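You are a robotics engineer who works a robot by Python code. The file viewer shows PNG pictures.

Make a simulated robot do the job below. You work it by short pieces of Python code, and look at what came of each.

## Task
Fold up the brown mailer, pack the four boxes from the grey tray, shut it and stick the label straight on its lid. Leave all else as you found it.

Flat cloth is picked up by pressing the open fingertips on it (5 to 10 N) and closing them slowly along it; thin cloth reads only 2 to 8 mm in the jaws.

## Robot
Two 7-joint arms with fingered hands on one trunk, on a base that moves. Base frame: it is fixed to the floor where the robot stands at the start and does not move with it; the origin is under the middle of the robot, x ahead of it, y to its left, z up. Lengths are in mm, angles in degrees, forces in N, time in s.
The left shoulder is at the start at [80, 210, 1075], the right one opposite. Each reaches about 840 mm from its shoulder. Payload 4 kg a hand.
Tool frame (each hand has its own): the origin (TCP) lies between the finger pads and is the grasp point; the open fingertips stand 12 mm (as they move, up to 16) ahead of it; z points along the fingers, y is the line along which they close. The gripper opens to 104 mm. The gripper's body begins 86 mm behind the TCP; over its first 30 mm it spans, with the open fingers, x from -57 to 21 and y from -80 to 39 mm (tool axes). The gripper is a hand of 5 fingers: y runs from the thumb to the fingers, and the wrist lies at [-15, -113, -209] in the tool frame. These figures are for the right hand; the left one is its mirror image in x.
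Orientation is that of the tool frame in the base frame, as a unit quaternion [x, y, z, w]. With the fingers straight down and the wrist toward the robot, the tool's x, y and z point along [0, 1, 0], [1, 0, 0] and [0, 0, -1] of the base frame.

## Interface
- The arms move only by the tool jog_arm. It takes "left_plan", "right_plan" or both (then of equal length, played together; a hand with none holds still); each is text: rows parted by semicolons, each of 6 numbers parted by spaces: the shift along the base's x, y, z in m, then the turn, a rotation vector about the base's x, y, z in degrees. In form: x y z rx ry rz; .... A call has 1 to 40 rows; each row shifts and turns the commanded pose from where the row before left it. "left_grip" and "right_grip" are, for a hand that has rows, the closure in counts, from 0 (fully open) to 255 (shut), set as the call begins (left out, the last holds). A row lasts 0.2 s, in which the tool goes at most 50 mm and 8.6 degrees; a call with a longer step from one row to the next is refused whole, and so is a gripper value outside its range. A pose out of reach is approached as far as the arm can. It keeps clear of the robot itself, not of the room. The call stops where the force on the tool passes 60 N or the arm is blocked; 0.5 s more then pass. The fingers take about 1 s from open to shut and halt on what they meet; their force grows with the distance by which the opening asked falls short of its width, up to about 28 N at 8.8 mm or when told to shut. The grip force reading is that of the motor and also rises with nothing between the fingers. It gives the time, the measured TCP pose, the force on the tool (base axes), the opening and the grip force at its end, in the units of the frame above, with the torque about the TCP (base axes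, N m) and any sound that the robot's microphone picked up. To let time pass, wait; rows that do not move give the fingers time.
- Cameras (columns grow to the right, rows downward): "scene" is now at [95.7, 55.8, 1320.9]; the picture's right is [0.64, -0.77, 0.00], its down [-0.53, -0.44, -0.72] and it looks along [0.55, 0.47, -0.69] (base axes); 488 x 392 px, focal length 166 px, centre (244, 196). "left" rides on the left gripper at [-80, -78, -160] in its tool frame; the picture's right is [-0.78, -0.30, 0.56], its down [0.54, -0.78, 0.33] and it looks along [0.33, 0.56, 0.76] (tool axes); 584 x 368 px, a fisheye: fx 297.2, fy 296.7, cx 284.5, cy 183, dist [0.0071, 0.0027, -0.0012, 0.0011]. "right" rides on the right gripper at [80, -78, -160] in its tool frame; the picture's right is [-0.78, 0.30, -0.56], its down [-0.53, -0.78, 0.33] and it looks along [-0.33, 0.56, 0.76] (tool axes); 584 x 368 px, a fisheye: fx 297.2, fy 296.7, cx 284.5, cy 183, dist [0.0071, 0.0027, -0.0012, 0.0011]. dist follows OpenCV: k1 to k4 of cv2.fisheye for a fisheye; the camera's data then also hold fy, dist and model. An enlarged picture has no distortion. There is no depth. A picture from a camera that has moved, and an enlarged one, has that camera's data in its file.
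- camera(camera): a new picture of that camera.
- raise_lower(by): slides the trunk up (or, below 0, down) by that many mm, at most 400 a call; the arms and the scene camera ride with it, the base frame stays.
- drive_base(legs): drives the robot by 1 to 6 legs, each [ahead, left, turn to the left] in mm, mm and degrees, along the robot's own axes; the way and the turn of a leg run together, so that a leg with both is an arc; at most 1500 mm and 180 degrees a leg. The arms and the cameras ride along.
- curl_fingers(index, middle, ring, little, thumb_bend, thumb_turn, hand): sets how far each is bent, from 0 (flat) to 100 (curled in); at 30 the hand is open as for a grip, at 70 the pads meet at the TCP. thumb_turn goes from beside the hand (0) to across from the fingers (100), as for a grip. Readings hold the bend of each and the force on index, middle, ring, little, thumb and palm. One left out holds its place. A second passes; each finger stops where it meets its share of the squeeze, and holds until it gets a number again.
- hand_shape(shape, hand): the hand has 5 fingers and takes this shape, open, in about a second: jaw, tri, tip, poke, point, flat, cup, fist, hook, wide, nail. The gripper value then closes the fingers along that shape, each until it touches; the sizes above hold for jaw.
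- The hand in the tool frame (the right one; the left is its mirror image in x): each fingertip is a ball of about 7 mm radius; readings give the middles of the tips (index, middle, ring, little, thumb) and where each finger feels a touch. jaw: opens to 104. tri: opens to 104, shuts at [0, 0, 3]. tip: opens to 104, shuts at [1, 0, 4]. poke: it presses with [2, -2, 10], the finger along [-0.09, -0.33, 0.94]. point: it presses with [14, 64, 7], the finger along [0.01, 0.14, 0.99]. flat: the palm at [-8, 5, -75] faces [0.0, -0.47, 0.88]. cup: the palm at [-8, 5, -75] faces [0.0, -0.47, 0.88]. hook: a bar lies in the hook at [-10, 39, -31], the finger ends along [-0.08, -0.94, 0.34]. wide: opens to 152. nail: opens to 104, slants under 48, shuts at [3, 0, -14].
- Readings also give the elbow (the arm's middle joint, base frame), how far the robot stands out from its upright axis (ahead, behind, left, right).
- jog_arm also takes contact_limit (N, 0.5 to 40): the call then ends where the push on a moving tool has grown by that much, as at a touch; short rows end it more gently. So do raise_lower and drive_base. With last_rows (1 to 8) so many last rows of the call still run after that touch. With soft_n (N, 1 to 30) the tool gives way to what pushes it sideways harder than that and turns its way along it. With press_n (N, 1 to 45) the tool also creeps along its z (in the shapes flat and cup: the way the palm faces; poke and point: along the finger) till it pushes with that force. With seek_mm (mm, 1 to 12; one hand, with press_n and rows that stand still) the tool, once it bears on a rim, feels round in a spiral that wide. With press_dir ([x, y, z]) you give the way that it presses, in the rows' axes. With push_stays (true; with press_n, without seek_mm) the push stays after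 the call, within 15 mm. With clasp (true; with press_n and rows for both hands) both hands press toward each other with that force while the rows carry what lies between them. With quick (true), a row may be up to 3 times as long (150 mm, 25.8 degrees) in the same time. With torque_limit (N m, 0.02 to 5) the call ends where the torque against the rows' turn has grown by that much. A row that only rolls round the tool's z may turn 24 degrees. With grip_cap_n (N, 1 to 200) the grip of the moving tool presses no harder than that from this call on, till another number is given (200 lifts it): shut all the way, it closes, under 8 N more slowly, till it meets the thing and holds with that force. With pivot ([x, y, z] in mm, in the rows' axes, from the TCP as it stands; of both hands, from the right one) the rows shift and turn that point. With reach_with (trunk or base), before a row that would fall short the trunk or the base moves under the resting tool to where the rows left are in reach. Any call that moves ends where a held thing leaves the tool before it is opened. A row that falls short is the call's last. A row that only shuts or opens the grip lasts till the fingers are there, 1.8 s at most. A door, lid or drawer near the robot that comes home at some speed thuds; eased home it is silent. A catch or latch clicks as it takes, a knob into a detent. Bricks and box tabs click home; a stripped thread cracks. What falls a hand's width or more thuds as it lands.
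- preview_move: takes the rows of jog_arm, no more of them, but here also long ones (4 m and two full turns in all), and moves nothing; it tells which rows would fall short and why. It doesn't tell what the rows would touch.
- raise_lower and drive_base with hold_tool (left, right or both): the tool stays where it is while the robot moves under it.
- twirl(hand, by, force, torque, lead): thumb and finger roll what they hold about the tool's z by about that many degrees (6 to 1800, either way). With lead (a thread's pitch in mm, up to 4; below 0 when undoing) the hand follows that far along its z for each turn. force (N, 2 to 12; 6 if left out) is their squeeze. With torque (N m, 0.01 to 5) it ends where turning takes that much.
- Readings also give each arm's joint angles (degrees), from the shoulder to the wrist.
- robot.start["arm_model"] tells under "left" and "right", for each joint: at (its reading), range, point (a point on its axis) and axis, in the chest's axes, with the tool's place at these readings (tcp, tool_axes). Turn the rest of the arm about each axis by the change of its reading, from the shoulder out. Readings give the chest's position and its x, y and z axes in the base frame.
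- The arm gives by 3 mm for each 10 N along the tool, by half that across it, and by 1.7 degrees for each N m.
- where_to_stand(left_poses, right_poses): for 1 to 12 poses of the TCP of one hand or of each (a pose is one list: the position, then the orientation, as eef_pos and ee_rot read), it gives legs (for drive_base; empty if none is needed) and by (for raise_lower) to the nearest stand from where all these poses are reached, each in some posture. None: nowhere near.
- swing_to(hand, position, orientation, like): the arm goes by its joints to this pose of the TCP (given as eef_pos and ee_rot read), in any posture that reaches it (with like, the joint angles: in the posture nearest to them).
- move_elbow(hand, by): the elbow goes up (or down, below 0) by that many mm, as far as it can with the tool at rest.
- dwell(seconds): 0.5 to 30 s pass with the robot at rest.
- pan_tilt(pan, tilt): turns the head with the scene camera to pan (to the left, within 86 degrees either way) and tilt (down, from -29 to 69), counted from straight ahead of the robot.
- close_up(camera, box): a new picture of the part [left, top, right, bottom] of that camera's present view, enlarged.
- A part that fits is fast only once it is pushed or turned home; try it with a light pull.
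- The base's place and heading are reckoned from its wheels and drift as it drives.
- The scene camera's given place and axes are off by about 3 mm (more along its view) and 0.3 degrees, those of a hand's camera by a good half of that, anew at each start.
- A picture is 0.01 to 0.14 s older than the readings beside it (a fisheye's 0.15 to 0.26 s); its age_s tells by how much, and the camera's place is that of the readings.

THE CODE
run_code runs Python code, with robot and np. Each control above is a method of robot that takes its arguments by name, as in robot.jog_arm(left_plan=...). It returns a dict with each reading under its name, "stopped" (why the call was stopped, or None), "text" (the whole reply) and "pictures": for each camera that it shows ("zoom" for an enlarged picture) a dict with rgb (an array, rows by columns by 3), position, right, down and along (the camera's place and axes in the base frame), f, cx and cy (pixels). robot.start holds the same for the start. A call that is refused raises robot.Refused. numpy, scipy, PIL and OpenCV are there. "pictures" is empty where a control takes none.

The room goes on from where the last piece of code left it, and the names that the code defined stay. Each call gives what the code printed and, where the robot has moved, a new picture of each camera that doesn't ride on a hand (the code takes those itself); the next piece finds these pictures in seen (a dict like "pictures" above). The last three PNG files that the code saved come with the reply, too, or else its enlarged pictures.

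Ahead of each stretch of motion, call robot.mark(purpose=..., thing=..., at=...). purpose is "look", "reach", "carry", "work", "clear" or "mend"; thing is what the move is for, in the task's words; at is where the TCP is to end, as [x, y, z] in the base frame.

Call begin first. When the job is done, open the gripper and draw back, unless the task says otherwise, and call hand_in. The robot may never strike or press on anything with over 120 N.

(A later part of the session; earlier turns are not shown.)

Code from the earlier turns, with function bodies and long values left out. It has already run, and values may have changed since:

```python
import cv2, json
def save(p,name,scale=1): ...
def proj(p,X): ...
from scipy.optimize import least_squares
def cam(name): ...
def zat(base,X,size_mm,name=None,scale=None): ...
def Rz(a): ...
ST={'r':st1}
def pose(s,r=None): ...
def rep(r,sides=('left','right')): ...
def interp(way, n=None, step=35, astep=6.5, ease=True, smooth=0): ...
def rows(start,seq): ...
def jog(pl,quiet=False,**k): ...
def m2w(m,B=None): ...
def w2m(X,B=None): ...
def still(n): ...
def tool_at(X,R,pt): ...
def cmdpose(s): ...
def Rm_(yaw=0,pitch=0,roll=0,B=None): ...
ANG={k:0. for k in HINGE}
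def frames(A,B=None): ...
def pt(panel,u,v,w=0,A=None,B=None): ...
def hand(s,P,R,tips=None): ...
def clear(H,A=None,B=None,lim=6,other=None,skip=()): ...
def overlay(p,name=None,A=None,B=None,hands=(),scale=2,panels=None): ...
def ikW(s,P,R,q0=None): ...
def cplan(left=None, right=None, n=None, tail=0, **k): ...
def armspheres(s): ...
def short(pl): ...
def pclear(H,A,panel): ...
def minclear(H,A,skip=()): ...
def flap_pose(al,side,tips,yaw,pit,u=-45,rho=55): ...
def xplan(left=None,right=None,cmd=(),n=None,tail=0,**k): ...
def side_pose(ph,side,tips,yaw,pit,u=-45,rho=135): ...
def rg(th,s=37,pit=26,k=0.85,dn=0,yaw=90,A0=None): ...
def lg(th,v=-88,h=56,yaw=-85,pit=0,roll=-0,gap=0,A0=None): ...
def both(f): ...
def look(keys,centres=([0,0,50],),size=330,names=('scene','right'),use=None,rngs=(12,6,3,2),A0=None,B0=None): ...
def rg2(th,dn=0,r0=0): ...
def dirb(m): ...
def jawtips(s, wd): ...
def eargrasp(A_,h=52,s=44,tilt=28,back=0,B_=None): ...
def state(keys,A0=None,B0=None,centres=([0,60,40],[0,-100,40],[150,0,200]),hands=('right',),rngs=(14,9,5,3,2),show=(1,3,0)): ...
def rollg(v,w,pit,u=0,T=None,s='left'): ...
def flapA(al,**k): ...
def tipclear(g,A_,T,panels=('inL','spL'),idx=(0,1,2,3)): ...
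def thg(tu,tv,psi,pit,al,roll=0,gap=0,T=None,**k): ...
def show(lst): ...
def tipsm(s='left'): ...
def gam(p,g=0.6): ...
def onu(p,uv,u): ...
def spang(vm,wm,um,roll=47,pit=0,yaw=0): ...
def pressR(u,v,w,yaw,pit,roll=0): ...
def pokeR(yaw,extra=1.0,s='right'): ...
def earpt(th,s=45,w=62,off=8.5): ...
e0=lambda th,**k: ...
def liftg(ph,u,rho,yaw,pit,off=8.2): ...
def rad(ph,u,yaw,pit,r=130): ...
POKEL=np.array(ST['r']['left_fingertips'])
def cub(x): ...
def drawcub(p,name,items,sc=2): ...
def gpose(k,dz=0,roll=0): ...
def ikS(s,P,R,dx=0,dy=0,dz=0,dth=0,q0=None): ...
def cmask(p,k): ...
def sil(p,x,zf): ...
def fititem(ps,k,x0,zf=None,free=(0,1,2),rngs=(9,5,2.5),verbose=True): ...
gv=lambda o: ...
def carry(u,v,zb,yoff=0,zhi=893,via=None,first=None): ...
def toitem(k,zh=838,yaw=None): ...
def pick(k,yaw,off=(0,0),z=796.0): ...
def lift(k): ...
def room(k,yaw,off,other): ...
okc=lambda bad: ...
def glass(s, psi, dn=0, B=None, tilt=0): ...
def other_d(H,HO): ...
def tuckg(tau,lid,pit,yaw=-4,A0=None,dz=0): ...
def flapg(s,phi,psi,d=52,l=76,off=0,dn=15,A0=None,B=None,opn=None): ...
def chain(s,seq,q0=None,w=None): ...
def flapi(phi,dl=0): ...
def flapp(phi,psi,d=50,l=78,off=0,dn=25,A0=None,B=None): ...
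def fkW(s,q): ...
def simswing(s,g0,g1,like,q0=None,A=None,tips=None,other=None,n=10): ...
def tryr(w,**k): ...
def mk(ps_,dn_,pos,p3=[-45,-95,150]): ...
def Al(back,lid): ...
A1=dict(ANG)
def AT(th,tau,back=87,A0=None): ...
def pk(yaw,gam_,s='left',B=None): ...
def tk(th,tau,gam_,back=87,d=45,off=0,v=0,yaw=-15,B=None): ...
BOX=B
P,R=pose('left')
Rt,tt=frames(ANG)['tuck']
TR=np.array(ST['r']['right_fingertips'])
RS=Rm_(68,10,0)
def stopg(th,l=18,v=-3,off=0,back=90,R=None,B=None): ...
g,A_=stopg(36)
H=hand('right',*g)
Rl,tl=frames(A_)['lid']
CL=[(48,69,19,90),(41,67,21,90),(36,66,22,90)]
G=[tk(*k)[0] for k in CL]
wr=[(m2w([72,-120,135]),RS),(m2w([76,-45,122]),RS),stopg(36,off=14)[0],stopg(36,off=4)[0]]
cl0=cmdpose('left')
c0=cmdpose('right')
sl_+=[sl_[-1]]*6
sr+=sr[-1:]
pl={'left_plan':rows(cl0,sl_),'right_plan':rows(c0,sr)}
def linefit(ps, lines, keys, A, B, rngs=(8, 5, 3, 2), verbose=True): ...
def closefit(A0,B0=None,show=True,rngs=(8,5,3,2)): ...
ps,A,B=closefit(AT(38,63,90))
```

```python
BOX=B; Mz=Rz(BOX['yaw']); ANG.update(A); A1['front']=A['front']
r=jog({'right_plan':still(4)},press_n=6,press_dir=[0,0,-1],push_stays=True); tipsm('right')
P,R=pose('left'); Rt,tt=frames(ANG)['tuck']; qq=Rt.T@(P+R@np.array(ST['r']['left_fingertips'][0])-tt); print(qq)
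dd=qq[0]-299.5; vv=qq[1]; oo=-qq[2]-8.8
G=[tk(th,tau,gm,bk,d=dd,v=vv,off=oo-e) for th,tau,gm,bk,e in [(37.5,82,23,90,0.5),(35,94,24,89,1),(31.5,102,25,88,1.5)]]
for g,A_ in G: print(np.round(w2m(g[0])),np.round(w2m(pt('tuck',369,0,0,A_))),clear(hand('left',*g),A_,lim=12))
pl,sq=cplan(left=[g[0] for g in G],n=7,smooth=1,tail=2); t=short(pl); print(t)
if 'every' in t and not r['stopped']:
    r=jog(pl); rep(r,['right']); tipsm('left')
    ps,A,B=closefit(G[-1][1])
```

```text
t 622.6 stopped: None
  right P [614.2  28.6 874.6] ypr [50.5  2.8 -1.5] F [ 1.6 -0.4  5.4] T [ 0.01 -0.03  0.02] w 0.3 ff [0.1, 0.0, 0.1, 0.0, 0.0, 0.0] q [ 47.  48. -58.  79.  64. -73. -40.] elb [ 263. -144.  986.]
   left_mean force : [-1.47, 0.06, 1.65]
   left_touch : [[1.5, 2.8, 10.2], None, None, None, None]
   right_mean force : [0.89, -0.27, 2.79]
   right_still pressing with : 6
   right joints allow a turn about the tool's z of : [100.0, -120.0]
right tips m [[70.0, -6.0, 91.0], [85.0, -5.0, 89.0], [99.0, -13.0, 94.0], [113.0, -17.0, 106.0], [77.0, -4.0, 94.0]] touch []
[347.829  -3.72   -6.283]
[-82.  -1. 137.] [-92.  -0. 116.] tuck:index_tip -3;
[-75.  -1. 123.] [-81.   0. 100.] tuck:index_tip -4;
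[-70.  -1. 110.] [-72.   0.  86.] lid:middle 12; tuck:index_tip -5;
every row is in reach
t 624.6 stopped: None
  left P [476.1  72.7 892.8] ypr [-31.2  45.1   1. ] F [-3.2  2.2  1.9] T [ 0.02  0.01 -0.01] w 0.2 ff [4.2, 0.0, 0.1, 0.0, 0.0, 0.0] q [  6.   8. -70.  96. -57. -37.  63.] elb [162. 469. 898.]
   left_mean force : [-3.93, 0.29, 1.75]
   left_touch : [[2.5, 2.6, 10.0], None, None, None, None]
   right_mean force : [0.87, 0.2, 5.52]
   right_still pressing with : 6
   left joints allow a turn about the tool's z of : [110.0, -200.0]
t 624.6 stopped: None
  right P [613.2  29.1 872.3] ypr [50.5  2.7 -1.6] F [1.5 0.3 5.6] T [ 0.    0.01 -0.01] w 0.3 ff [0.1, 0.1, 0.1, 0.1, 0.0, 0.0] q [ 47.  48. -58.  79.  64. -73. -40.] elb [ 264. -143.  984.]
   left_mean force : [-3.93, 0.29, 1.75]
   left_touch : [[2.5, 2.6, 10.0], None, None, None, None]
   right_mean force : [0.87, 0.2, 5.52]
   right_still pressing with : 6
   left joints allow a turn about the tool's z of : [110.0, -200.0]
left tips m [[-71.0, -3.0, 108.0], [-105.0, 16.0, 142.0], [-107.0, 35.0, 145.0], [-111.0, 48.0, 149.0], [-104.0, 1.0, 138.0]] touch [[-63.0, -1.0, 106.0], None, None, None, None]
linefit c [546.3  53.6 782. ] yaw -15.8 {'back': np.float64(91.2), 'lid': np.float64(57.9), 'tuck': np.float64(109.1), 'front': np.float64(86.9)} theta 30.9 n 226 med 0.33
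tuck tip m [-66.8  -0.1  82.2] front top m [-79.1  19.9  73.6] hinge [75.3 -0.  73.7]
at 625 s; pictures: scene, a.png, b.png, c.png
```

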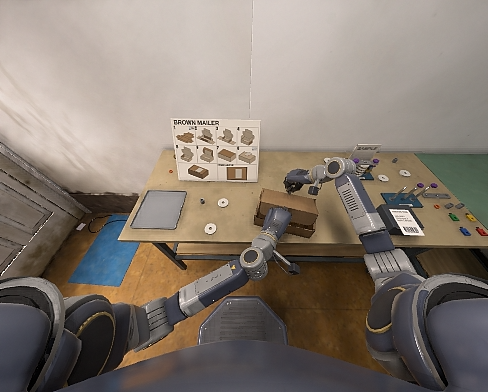

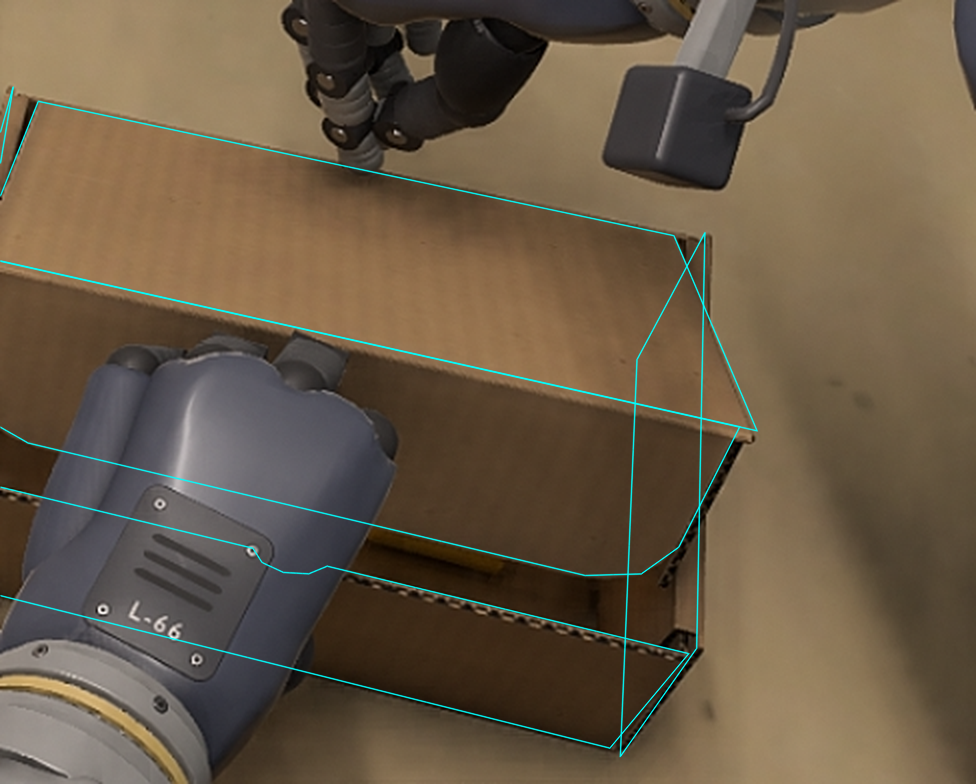

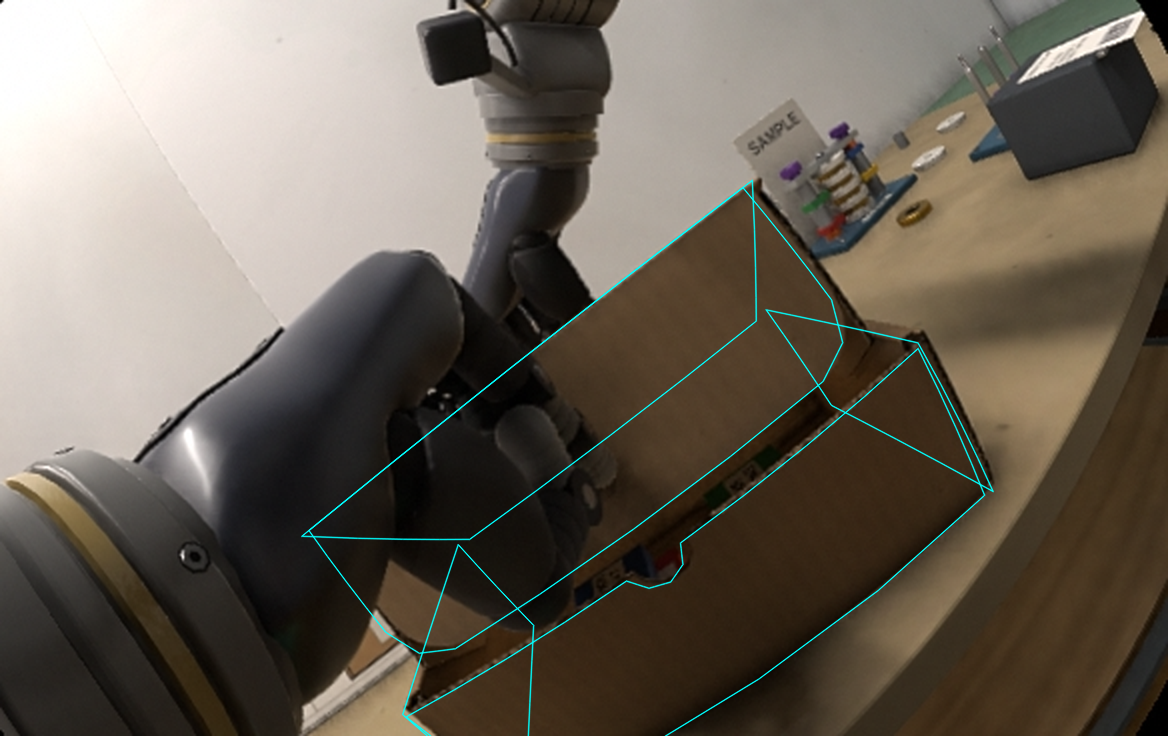

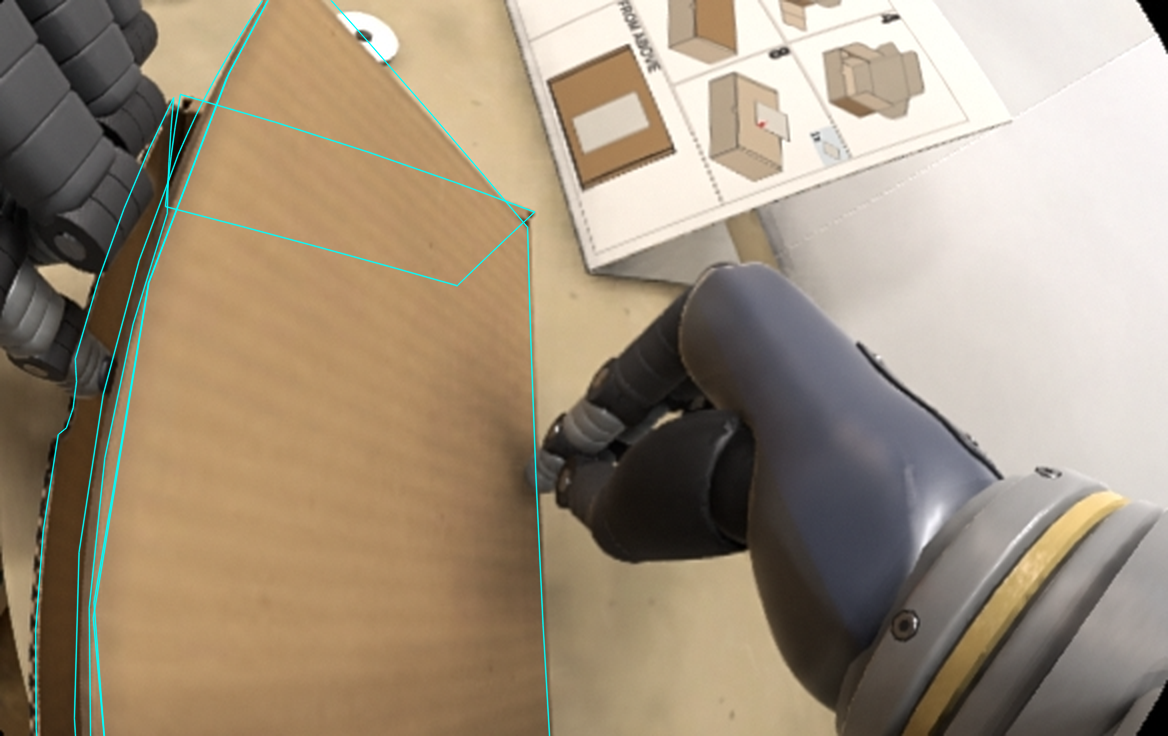

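```python
BOX=B; Mz=Rz(BOX['yaw']); ANG.update(A)
P,R=pose('left'); Rt,tt=frames(ANG)['tuck']; qq=Rt.T@(P+R@np.array(ST['r']['left_fingertips'][0])-tt); print(qq)
Pc,Rc=cmdpose('left'); dP=Pc-P; print(Mz.T@dP)
def tk2(th,tau):
    A_=AT(th,tau,ANG['back']); g=tool_at(pt('tuck',*qq,A_),Rc,ST['r']['left_fingertips'][0]); return (g[0]+dP,Rc),A_
G=[tk2(26,105.5),tk2(20.5,101.5)]
for g,A_ in G: print(np.round(w2m(g[0]-dP)),np.round(w2m(pt('tuck',369,0,0,A_))),clear(hand('left',g[0]-dP,g[1]),A_,lim=12))
pl,sq=cplan(left=[g[0] for g in G],n=6,tail=2); t=short(pl); print(t)
if 'every' in t:
    r=jog(pl); rep(r,['right']); tipsm('left')
    s=cam('scene'); zat(s,m2w([-10,-30,80]),330,'a.png'); save(cam('left'),'b.png',2); save(cam('right'),'c.png',2)
```

```text
[344.422  -3.158  -9.424]
[ 3.29   0.498 -0.029]
[-78.  -1.  99.] [-72.  -0.  71.] lid:middle 10; tuck:index_tip 1;
[-82.  -1.  86.] [-76.  -0.  57.] front:index_tip 4; lid:middle 9; tuck:index_tip 1;
every row is in reach
t 626.6 stopped: None
  left P [467.8  75.5 868.1] ypr [-31.2  44.8   1.1] F [-0.9  0.2  1.3] T [ 0.01 -0.    0.  ] w 0.2 ff [1.9, 0.1, 0.0, 0.0, 0.0, 0.0] q [  8.   3. -69.  93. -66. -32.  68.] elb [134. 465. 898.]
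   left_mean force : [-2.31, 0.0, 0.83]
   left_touch : [[2.8, 1.6, 9.1], None, None, None, None]
   right_mean force : [0.08, 0.58, 5.34]
   right_still pressing with : 6
   left joints allow a turn about the tool's z of : [10.0, -200.0]
t 626.6 stopped: None
  right P [613.9  28.9 873.8] ypr [50.5  2.7 -1.5] F [0.3 0.2 5.4] T [0.   0.01 0.  ] w 0.3 ff [0.0, 0.0, 0.0, 0.1, 0.0, 0.0] q [ 47.  48. -58.  79.  64. -73. -40.] elb [ 264. -143.  984.]
   left_mean force : [-2.31, 0.0, 0.83]
   left_touch : [[2.8, 1.6, 9.1], None, None, None, None]
   right_mean force : [0.08, 0.58, 5.34]
   right_still pressing with : 6
   left joints allow a turn about the tool's z of : [10.0, -200.0]
left tips m [[-80.0, -3.0, 82.0], [-114.0, 17.0, 117.0], [-117.0, 35.0, 120.0], [-120.0, 48.0, 124.0], [-113.0, 2.0, 113.0]] touch [[-73.0, 1.0, 81.0], None, None, None, None]
at 627 s; pictures: scene, a.png, b.png, c.png
```

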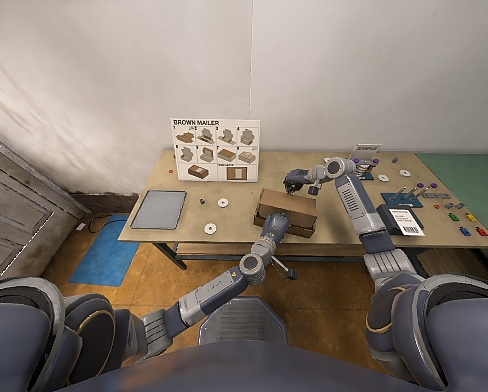

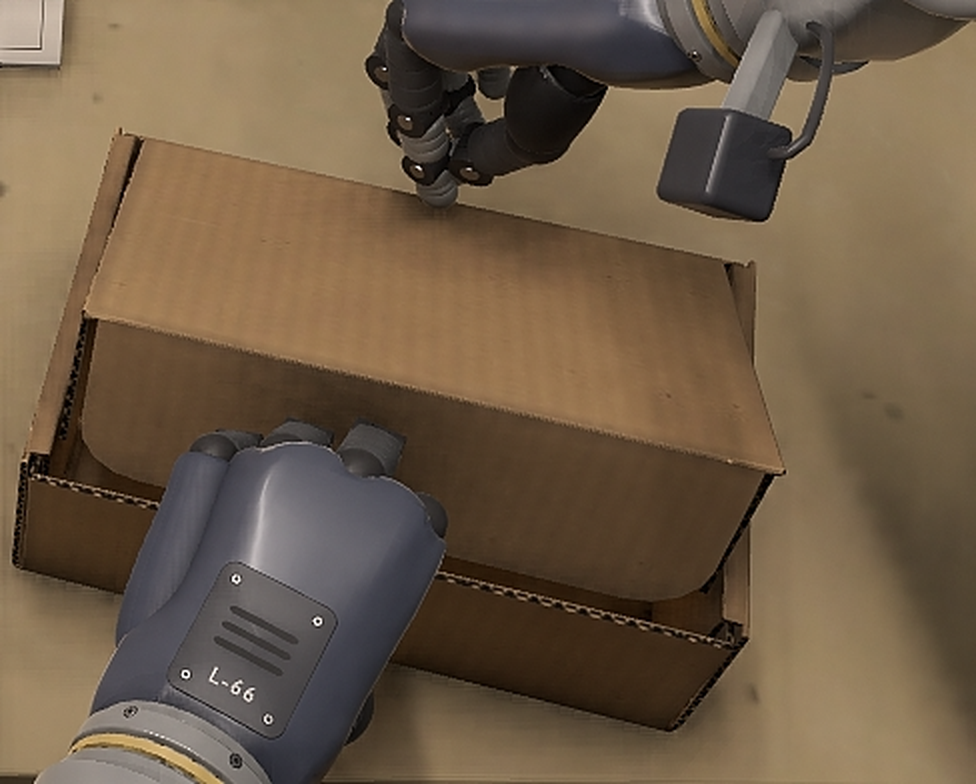

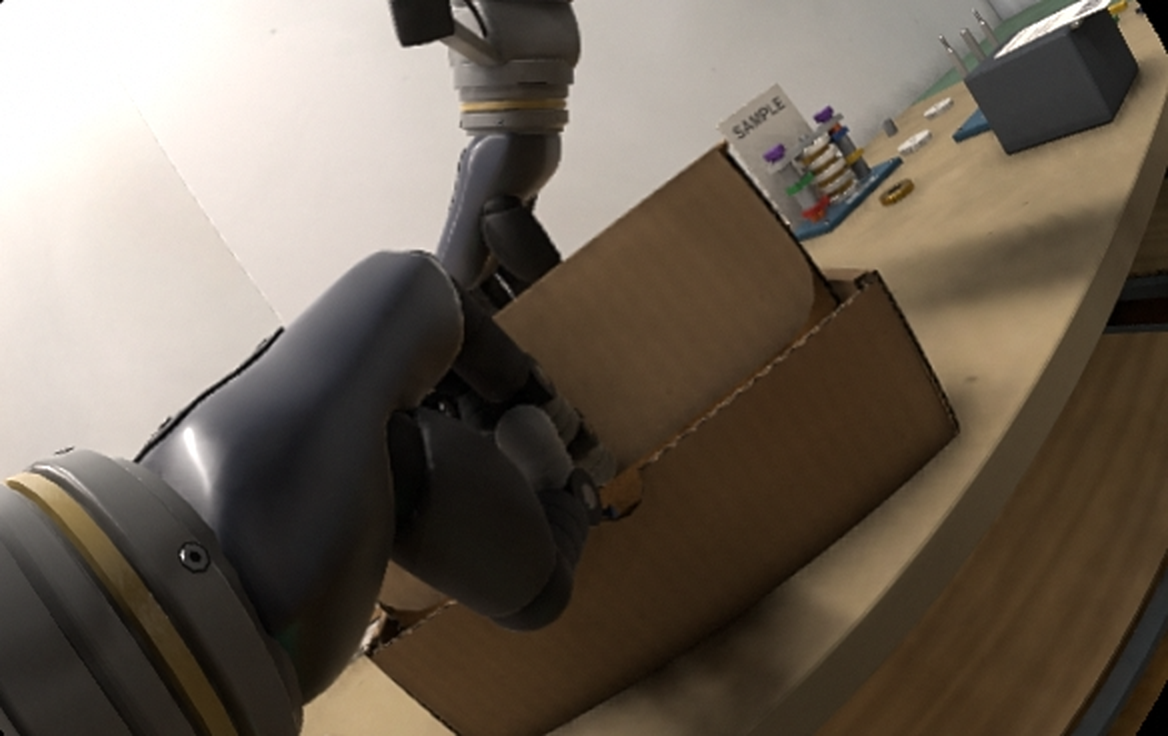

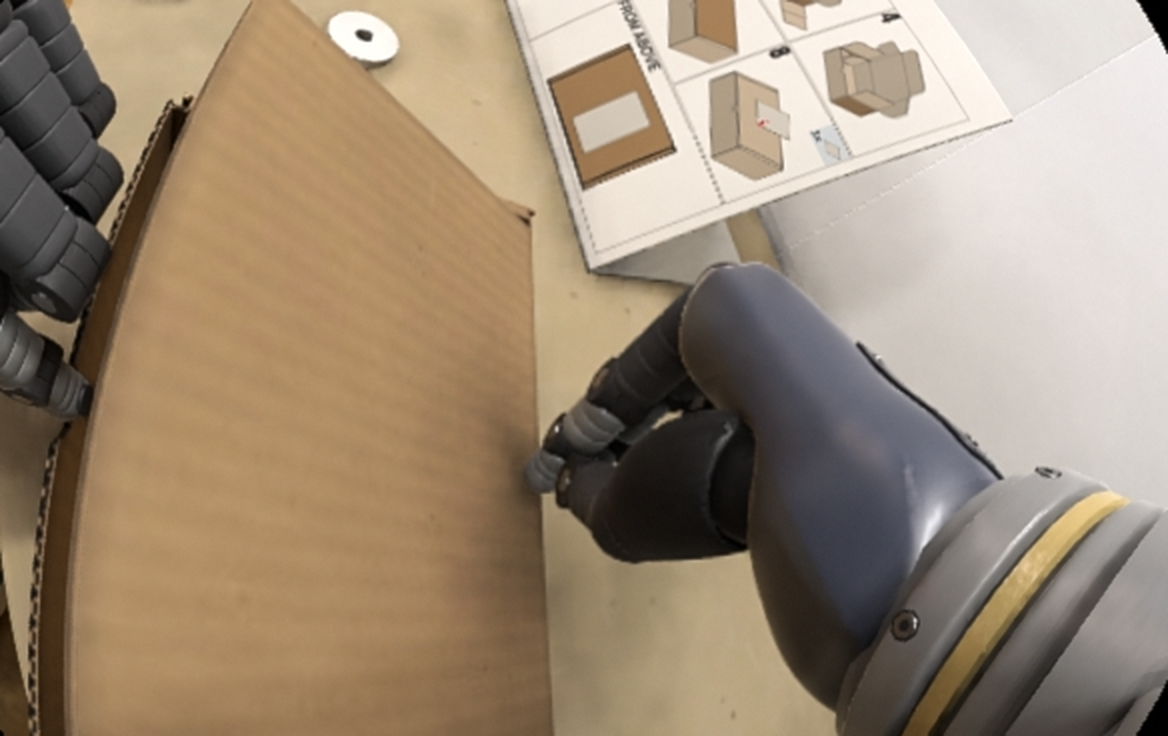

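```python
s=cam('scene'); ps=[zat(s,m2w([-10,-50,80]),300),zat(s,m2w([-10,70,80]),300),cam('right'),cam('left')]
L=[('lid',(151,-105,-1.5),(151,105,-1.5),[0,1,2]),('tuck',(299.5,-100,-1.5),(299.5,100,-1.5),[3,0,1]),('tuck',(369,-80,-1),(369,80,-1),[0,1]),
   ('front',(-76,-112,-1),(-76,112,-1),[0,1,3]),('front',(-150.5,-110,0),(-150.5,-14,0),[0,3]),('front',(-150.5,14,0),(-150.5,110,0),[1,3]),
   ('outR',(-75,-193,-1),(75,-193,-1),[0]),('outL',(-75,193,-1),(75,193,-1),[1]),('lid',(200,107,-1.5),(295,107,-1.5),[2]),('lid',(230,-107,-1.5),(295,-107,-1.5),[0])]
A,B=linefit(ps,L,['x','y','yaw','back','lid','tuck','front'],AT(24,103,91),BOX)
for i,n in ((0,'a.png'),(3,'b.png')): overlay(ps[i],n,A,B,panels=('lid','tuck','front','outR','outL'))
print('tuck tip m',np.round(w2m(pt('tuck',369,0,0,A,B)),1),'front top m',np.round(w2m(pt('front',-150.5,20,0,A,B)),1),'hinge',np.round(w2m(pt('lid',150.5,0,0,A,B)),1))
P,R=pose('left'); Rt,tt=frames(A,B)['tuck']; print(Rt.T@(P+R@np.array(ST['r']['left_fingertips'][0])-tt)); tipsm('right')
zat(ps[3],m2w([-78,0,70]),70,'c.png')
```

```text
linefit c [546.4  53.9 782. ] yaw -15.9 {'back': np.float64(91.2), 'lid': np.float64(62.0), 'tuck': np.float64(98.9), 'front': np.float64(87.0)} theta 26.8 n 263 med 0.18
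tuck tip m [-79.9   0.4  74.6] front top m [-79.9  20.4  73.6] hinge [74.4  0.2 73.7]
[361.724  -3.254  -2.851]
right tips m [[69.0, -5.0, 90.0], [84.0, -4.0, 88.0], [98.0, -13.0, 93.0], [112.0, -17.0, 106.0], [76.0, -3.0, 93.0]] touch []
at 627 s; pictures: a.png, b.png, c.png
```

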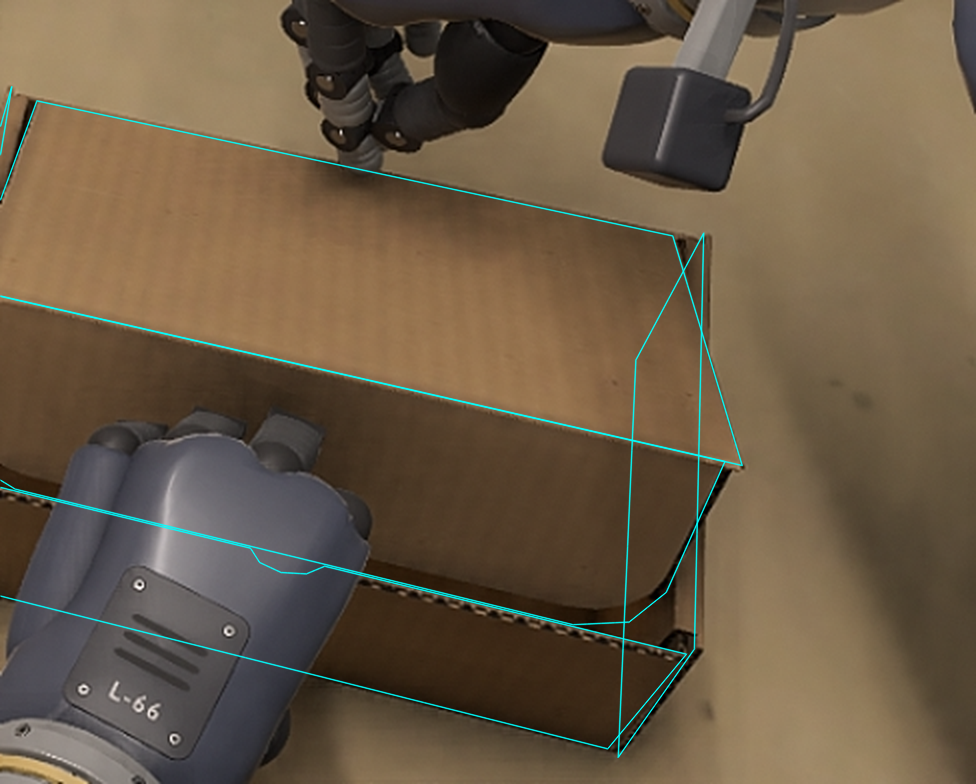

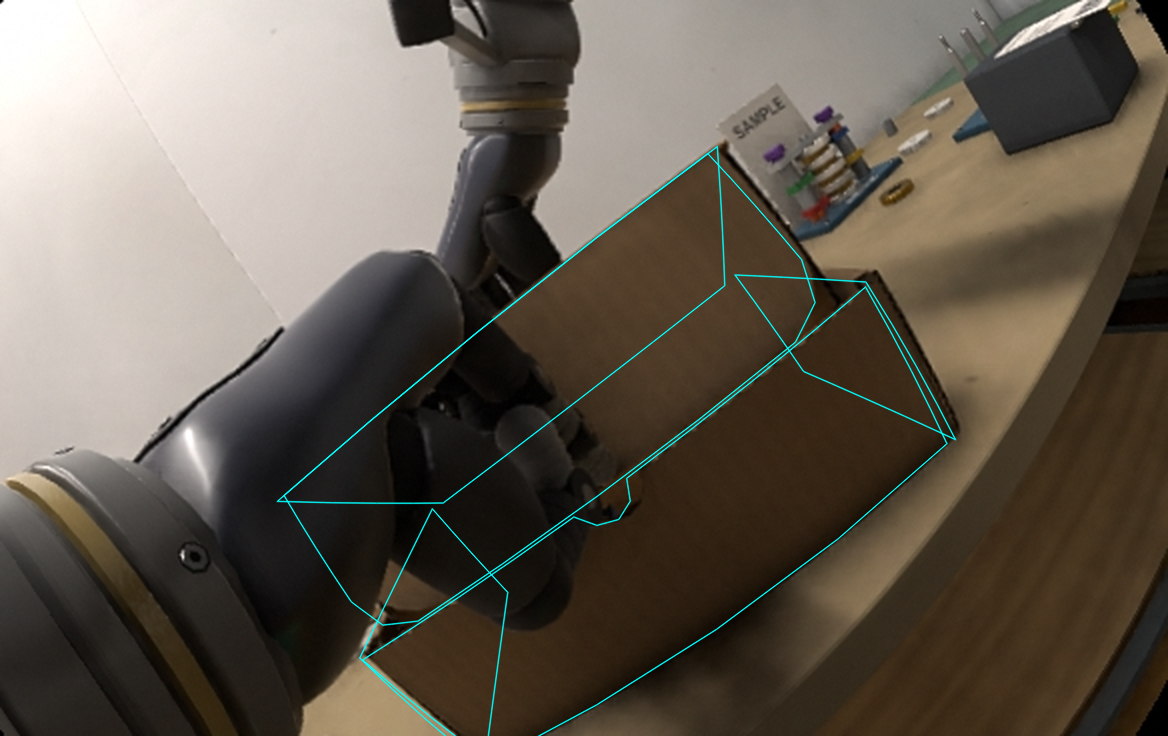

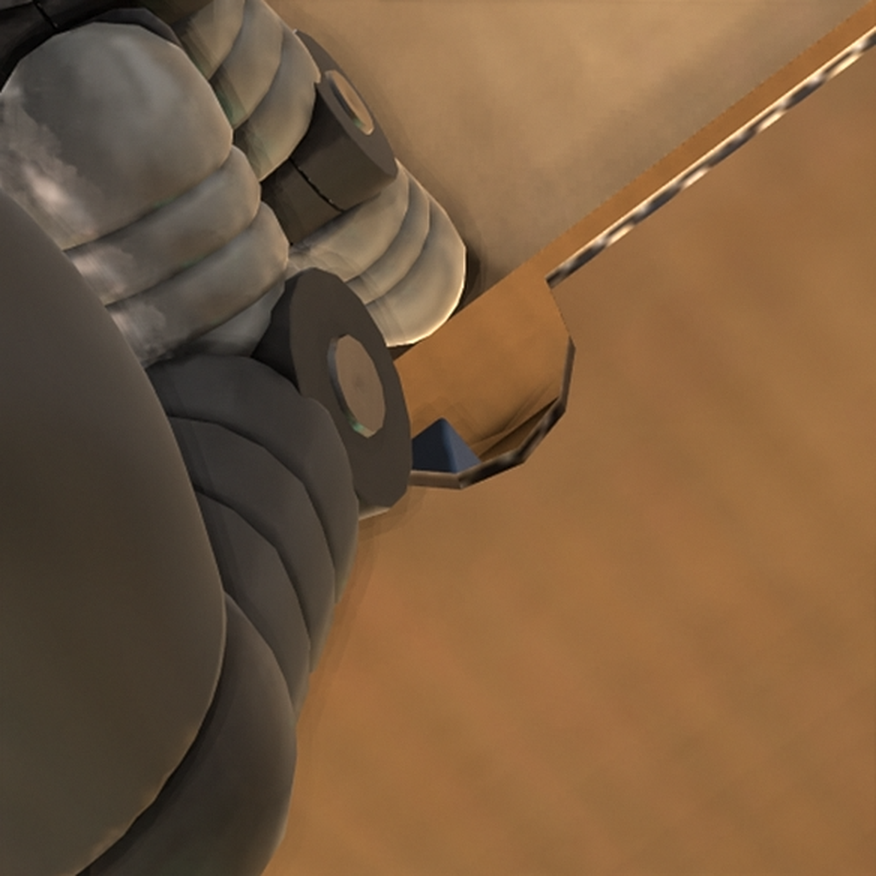

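```python
BOX=B; Mz=Rz(BOX['yaw']); ANG.update(A); ANG['tuck']=103
c0=cmdpose('right'); sr=interp([c0,(c0[0]+Mz@[-4,0,0],c0[1])],n=5,ease=False); sr+=sr[-1:]*3
r=jog({'right_plan':rows(c0,sr)},press_n=20,press_dir=[0,0,-1],push_stays=True); rep(r,['left']); tipsm('right')
def fit2(A0,show=True):
    s=cam('scene'); ps=[zat(s,m2w([-10,-50,80]),300),zat(s,m2w([-10,70,80]),300),cam('right'),cam('left')]
    L=[('lid',(151,-105,-1.5),(151,105,-1.5),[0,1,2]),('tuck',(299.5,-100,-1.5),(299.5,100,-1.5),[3,0,1]),
       ('front',(-76,-112,-1),(-76,112,-1),[0,1,3]),('front',(-150.5,-110,0),(-150.5,-14,0),[0]),('front',(-150.5,14,0),(-150.5,110,0),[1]),
       ('outR',(-75,-193,-1),(75,-193,-1),[0]),('outL',(-75,193,-1),(75,193,-1),[1]),('lid',(200,107,-1.5),(295,107,-1.5),[2]),('lid',(230,-107,-1.5),(295,-107,-1.5),[0])]
    A,B=linefit(ps,L,['x','y','yaw','back','lid','front'],A0,BOX,rngs=(12,8,5,3,2))
    if show: overlay(ps[0],'a.png',A,B,panels=('lid','front','outR','outL')); save(ps[3],'b.png',2); save(ps[2],'c.png',2)
    return ps,A,B
ps,A,B=fit2(AT(23,102,91))
```

```text
t 628.7 stopped: None
  right P [613.6  29.1 873.7] ypr [50.   3.4 -2.1] F [ 7.6 -2.7 20.5] T [ 0.1  -0.    0.01] w 0.3 ff [0.0, 0.0, 0.1, 0.0, 0.0, 0.0] q [ 48.  47. -58.  80.  63. -72. -40.] elb [ 260. -145.  984.]
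   left_mean force : [-2.94, -0.43, -0.19]
   left_touch : [[2.1, 3.3, 9.3], None, None, None, None]
   right_mean force : [6.7, 1.29, 20.03]
   right_still pressing with : 20
   right joints allow a turn about the tool's z of : [140.0, -130.0]
t 628.7 stopped: None
  left P [466.9  74.8 866.6] ypr [-31.2  44.8   1.1] F [-3.5  1.4 -0.6] T [ 0.02  0.05 -0.02] w 0.2 ff [2.6, 0.0, 0.0, 0.1, 0.0, 0.1] q [  8.   3. -69.  93. -66. -32.  68.] elb [134. 465. 898.]
   left_mean force : [-2.94, -0.43, -0.19]
   left_touch : [[2.1, 3.3, 9.3], None, None, None, None]
   right_mean force : [6.7, 1.29, 20.03]
   right_still pressing with : 20
   right joints allow a turn about the tool's z of : [140.0, -130.0]
right tips m [[68.0, -5.0, 90.0], [85.0, -4.0, 88.0], [98.0, -13.0, 93.0], [111.0, -17.0, 106.0], [77.0, -5.0, 94.0]] touch []
linefit c [546.3  53.9 782. ] yaw -15.9 {'back': np.float64(91.1), 'lid': np.float64(62.1), 'front': np.float64(86.8)} theta 26.8 n 233 med 0.19
at 629 s; pictures: scene, a.png, b.png, c.png
```

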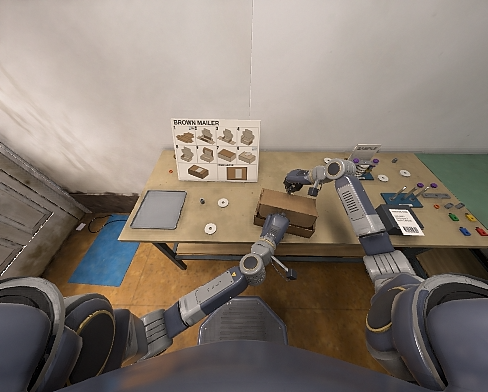

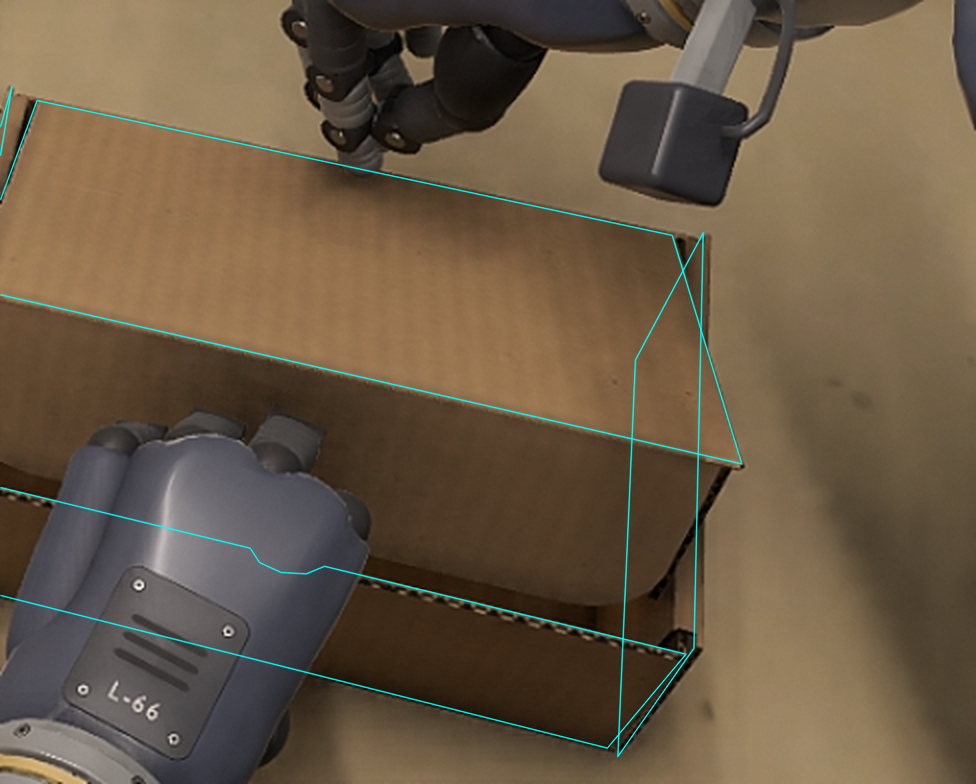

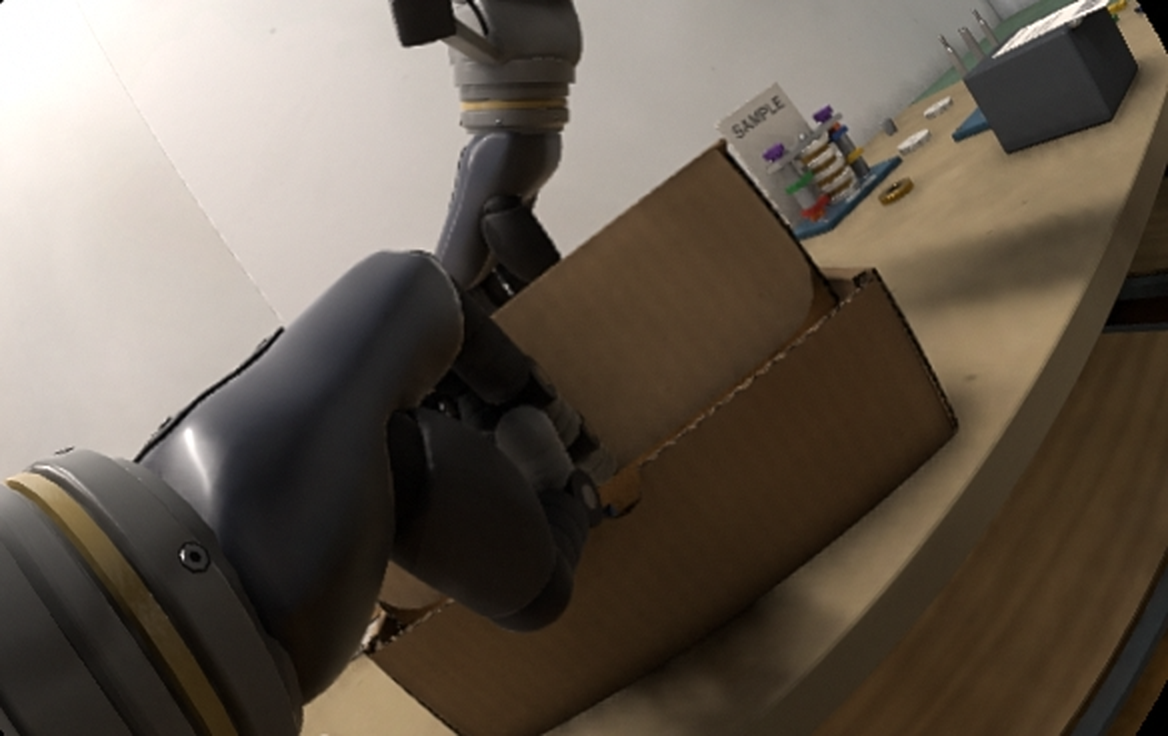

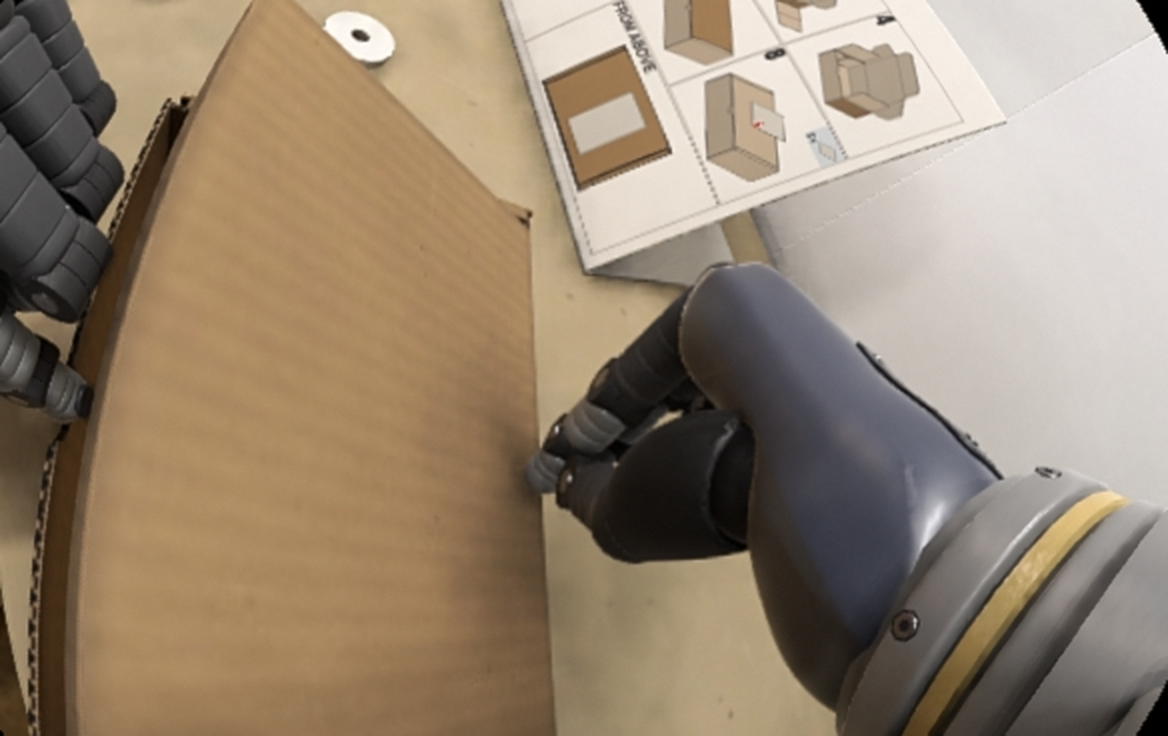

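```python
c0=cmdpose('left')
pl,sq=cplan(left=[(c0[0]+Mz@[-0.5,2,-7],c0[1])],n=5,tail=2)
r=jog(pl); rep(r,['right']); tipsm('left')
ps,A,B=fit2(AT(24,102,91)); zat(ps[3],m2w([-78,0,70]),70,'c.png')
```

```text
t 630.6 stopped: None
  left P [468.9  76.5 861.2] ypr [-30.9  45.    1.1] F [-1.7 -0.2 -0.2] T [-0.02 -0.   -0.02] w 0.2 ff [2.0, 0.0, 0.0, 0.0, 0.0, 0.0] q [  9.   2. -69.  92. -68. -30.  70.] elb [130. 465. 896.]
   left_mean force : [-2.23, -0.67, -0.33]
   left_touch : [[3.1, 1.7, 10.2], None, None, None, None]
   right_mean force : [6.85, 0.97, 19.74]
   right_still pressing with : 20
   left joints allow a turn about the tool's z of : [10.0, -210.0]
t 630.6 stopped: None
  right P [612.   29.3 871.8] ypr [50.2  3.4 -2.1] F [ 6.7 -2.7 18.9] T [ 0.08  0.02 -0.01] w 0.3 ff [0.1, 0.0, 0.0, 0.1, 0.0, 0.1] q [ 48.  47. -58.  80.  63. -72. -40.] elb [ 259. -144.  984.]
   left_mean force : [-2.23, -0.67, -0.33]
   left_touch : [[3.1, 1.7, 10.2], None, None, None, None]
   right_mean force : [6.85, 0.97, 19.74]
   right_still pressing with : 20
   left joints allow a turn about the tool's z of : [10.0, -210.0]
left tips m [[-79.0, -2.0, 78.0], [-114.0, 18.0, 110.0], [-116.0, 36.0, 113.0], [-120.0, 49.0, 117.0], [-113.0, 2.0, 106.0]] touch [[-72.0, 1.0, 73.0], None, None, None, None]
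linefit c [546.4  54.  782. ] yaw -15.9 {'back': np.float64(91.0), 'lid': np.float64(65.0), 'front': np.float64(86.9)} theta 24.0 n 231 med 0.16
at 631 s; pictures: scene, a.png, b.png, c.png
```

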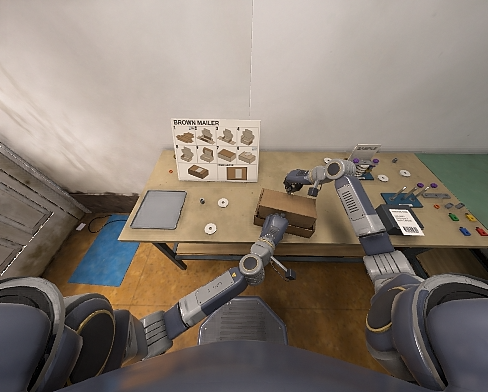

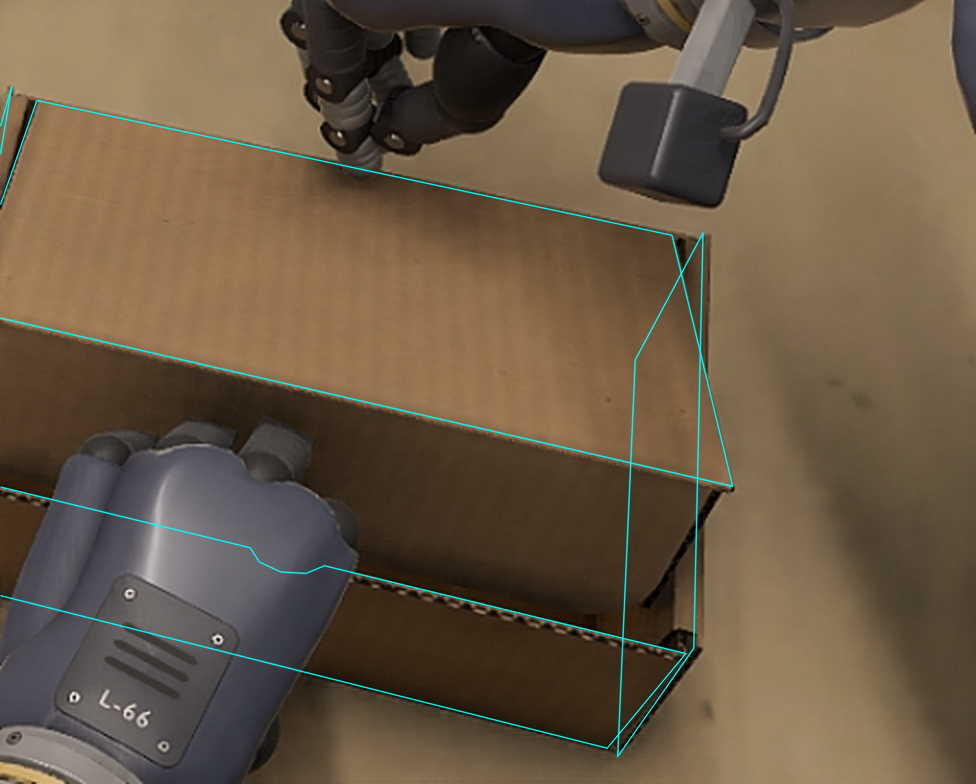

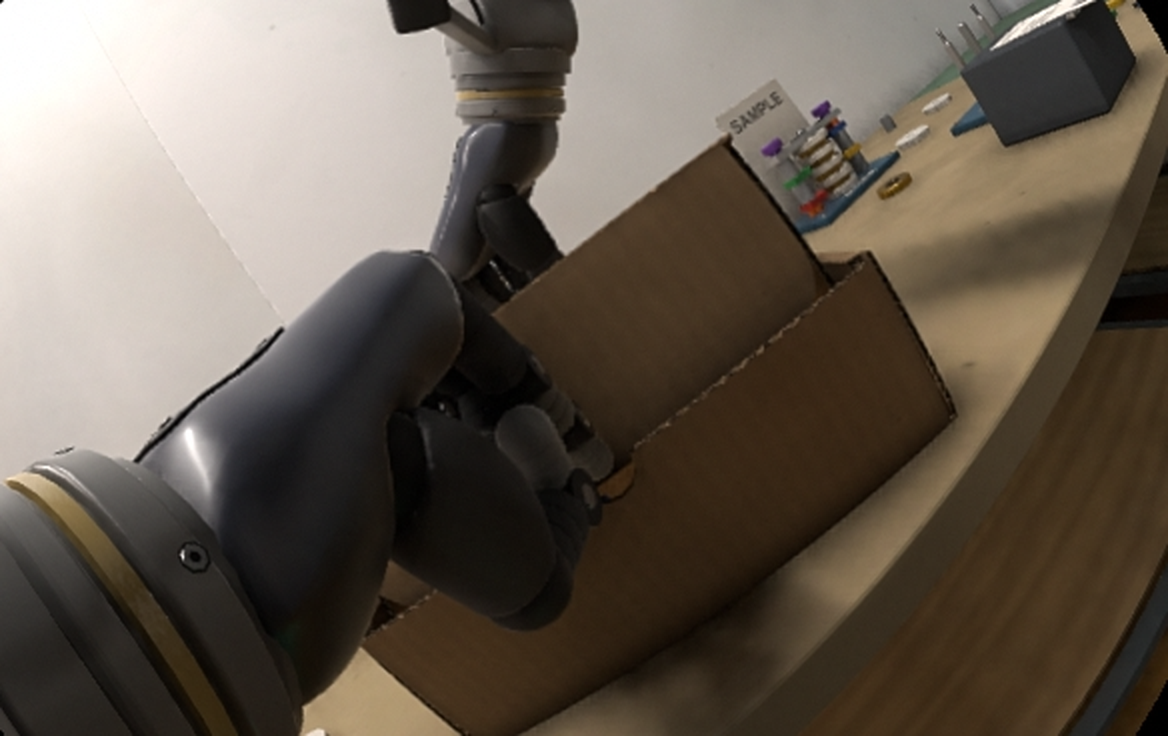

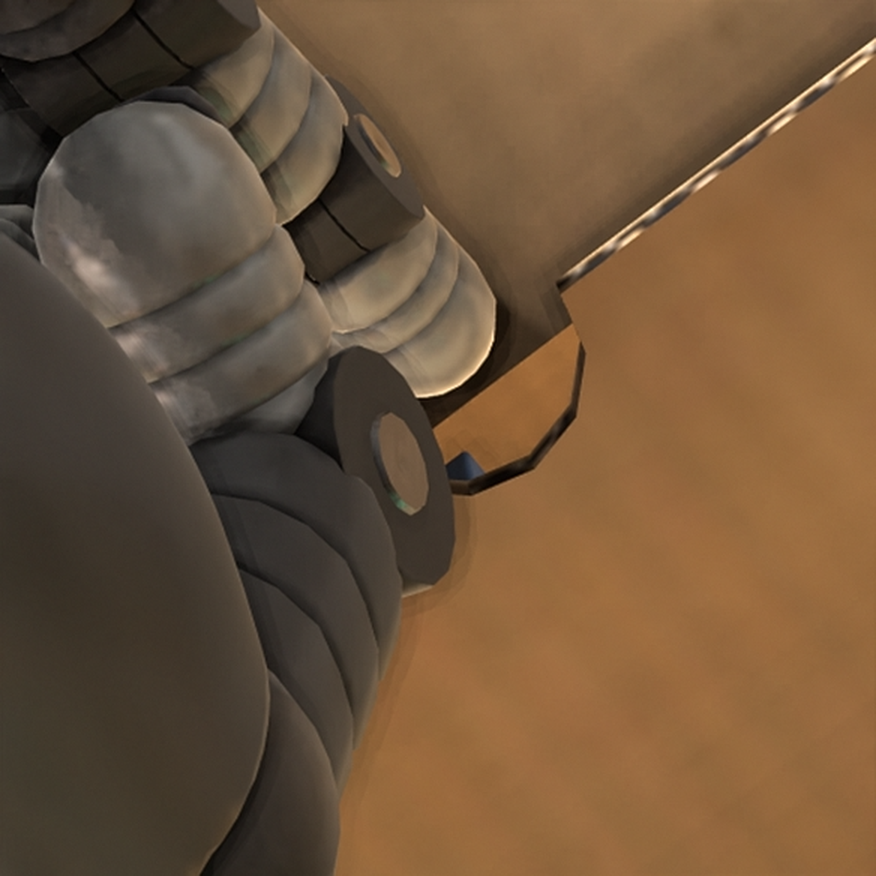

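```python
BOX=B; Mz=Rz(BOX['yaw']); ANG.update(A); ANG['tuck']=100; A1['front']=87
def lidp(th,l=134,v=0,off=0,gam_=3,back=91,yaw=-15):
    A=AT(th,90+th*0.4,back); X=pt('lid',150.5+l,v,-8.8-off,A); return tool_at(X,pk(yaw,gam_),POKEL[0]),A
P,R=pose('left')
tip=lambda m,g: tool_at(m2w(m),pk(-15,g),POKEL[0])
wl=[tip([-95,-1,78],25),tip([-101,0,100],22),tip([-88,0,146],12),tip([-62,0,157],5),lidp(24,off=4)[0]]
pl,sq=cplan(left=wl,smooth=1,step=18,astep=6,tail=1); t=short(pl); print(len(sq['left']),t)
HR=hand('right',*pose('right')); bad=False
for g in sq['left']:
    H=hand('left',*g); o=other_d(H,HR); bad|=o<15; print(np.round(w2m(g[0]+g[1]@POKEL[0])),clear(H,lim=8),'o %.0f'%o)
for th in (16,8,0):
    g,A_=lidp(th); H=hand('left',*g); print(th,np.round(w2m(g[0])),clear(H,A_,lim=8),'o %.0f'%other_d(H,HR))
```

```text
12 every row is in reach
[-84.  -1.  76.] front:index_tip 2; tuck:index_tip -1; o 99
[-94.  -1.  78.]  o 102
[-100.   -0.   91.]  o 95
[-101.   -0.  108.]  o 82
[-97.  -0. 125.]  o 67
[-91.  -0. 141.]  o 53
[-83.  -0. 150.]  o 40
[-66.  -0. 157.]  o 28
[-53.   0. 153.]  o 25
[-45.   0. 144.]  o 27
[-43.   0. 140.] lid:index_tip 6; o 29
[-43.   0. 140.] lid:index_tip 6; o 29
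16 [-52.   3. 122.] lid:index_tip 2; o 41
8 [-57.   3. 104.] lid:index_tip 1; o 55
0 [-59.   3.  85.] lid:index_tip 1; o 70
at 631 s; pictures: scene
```

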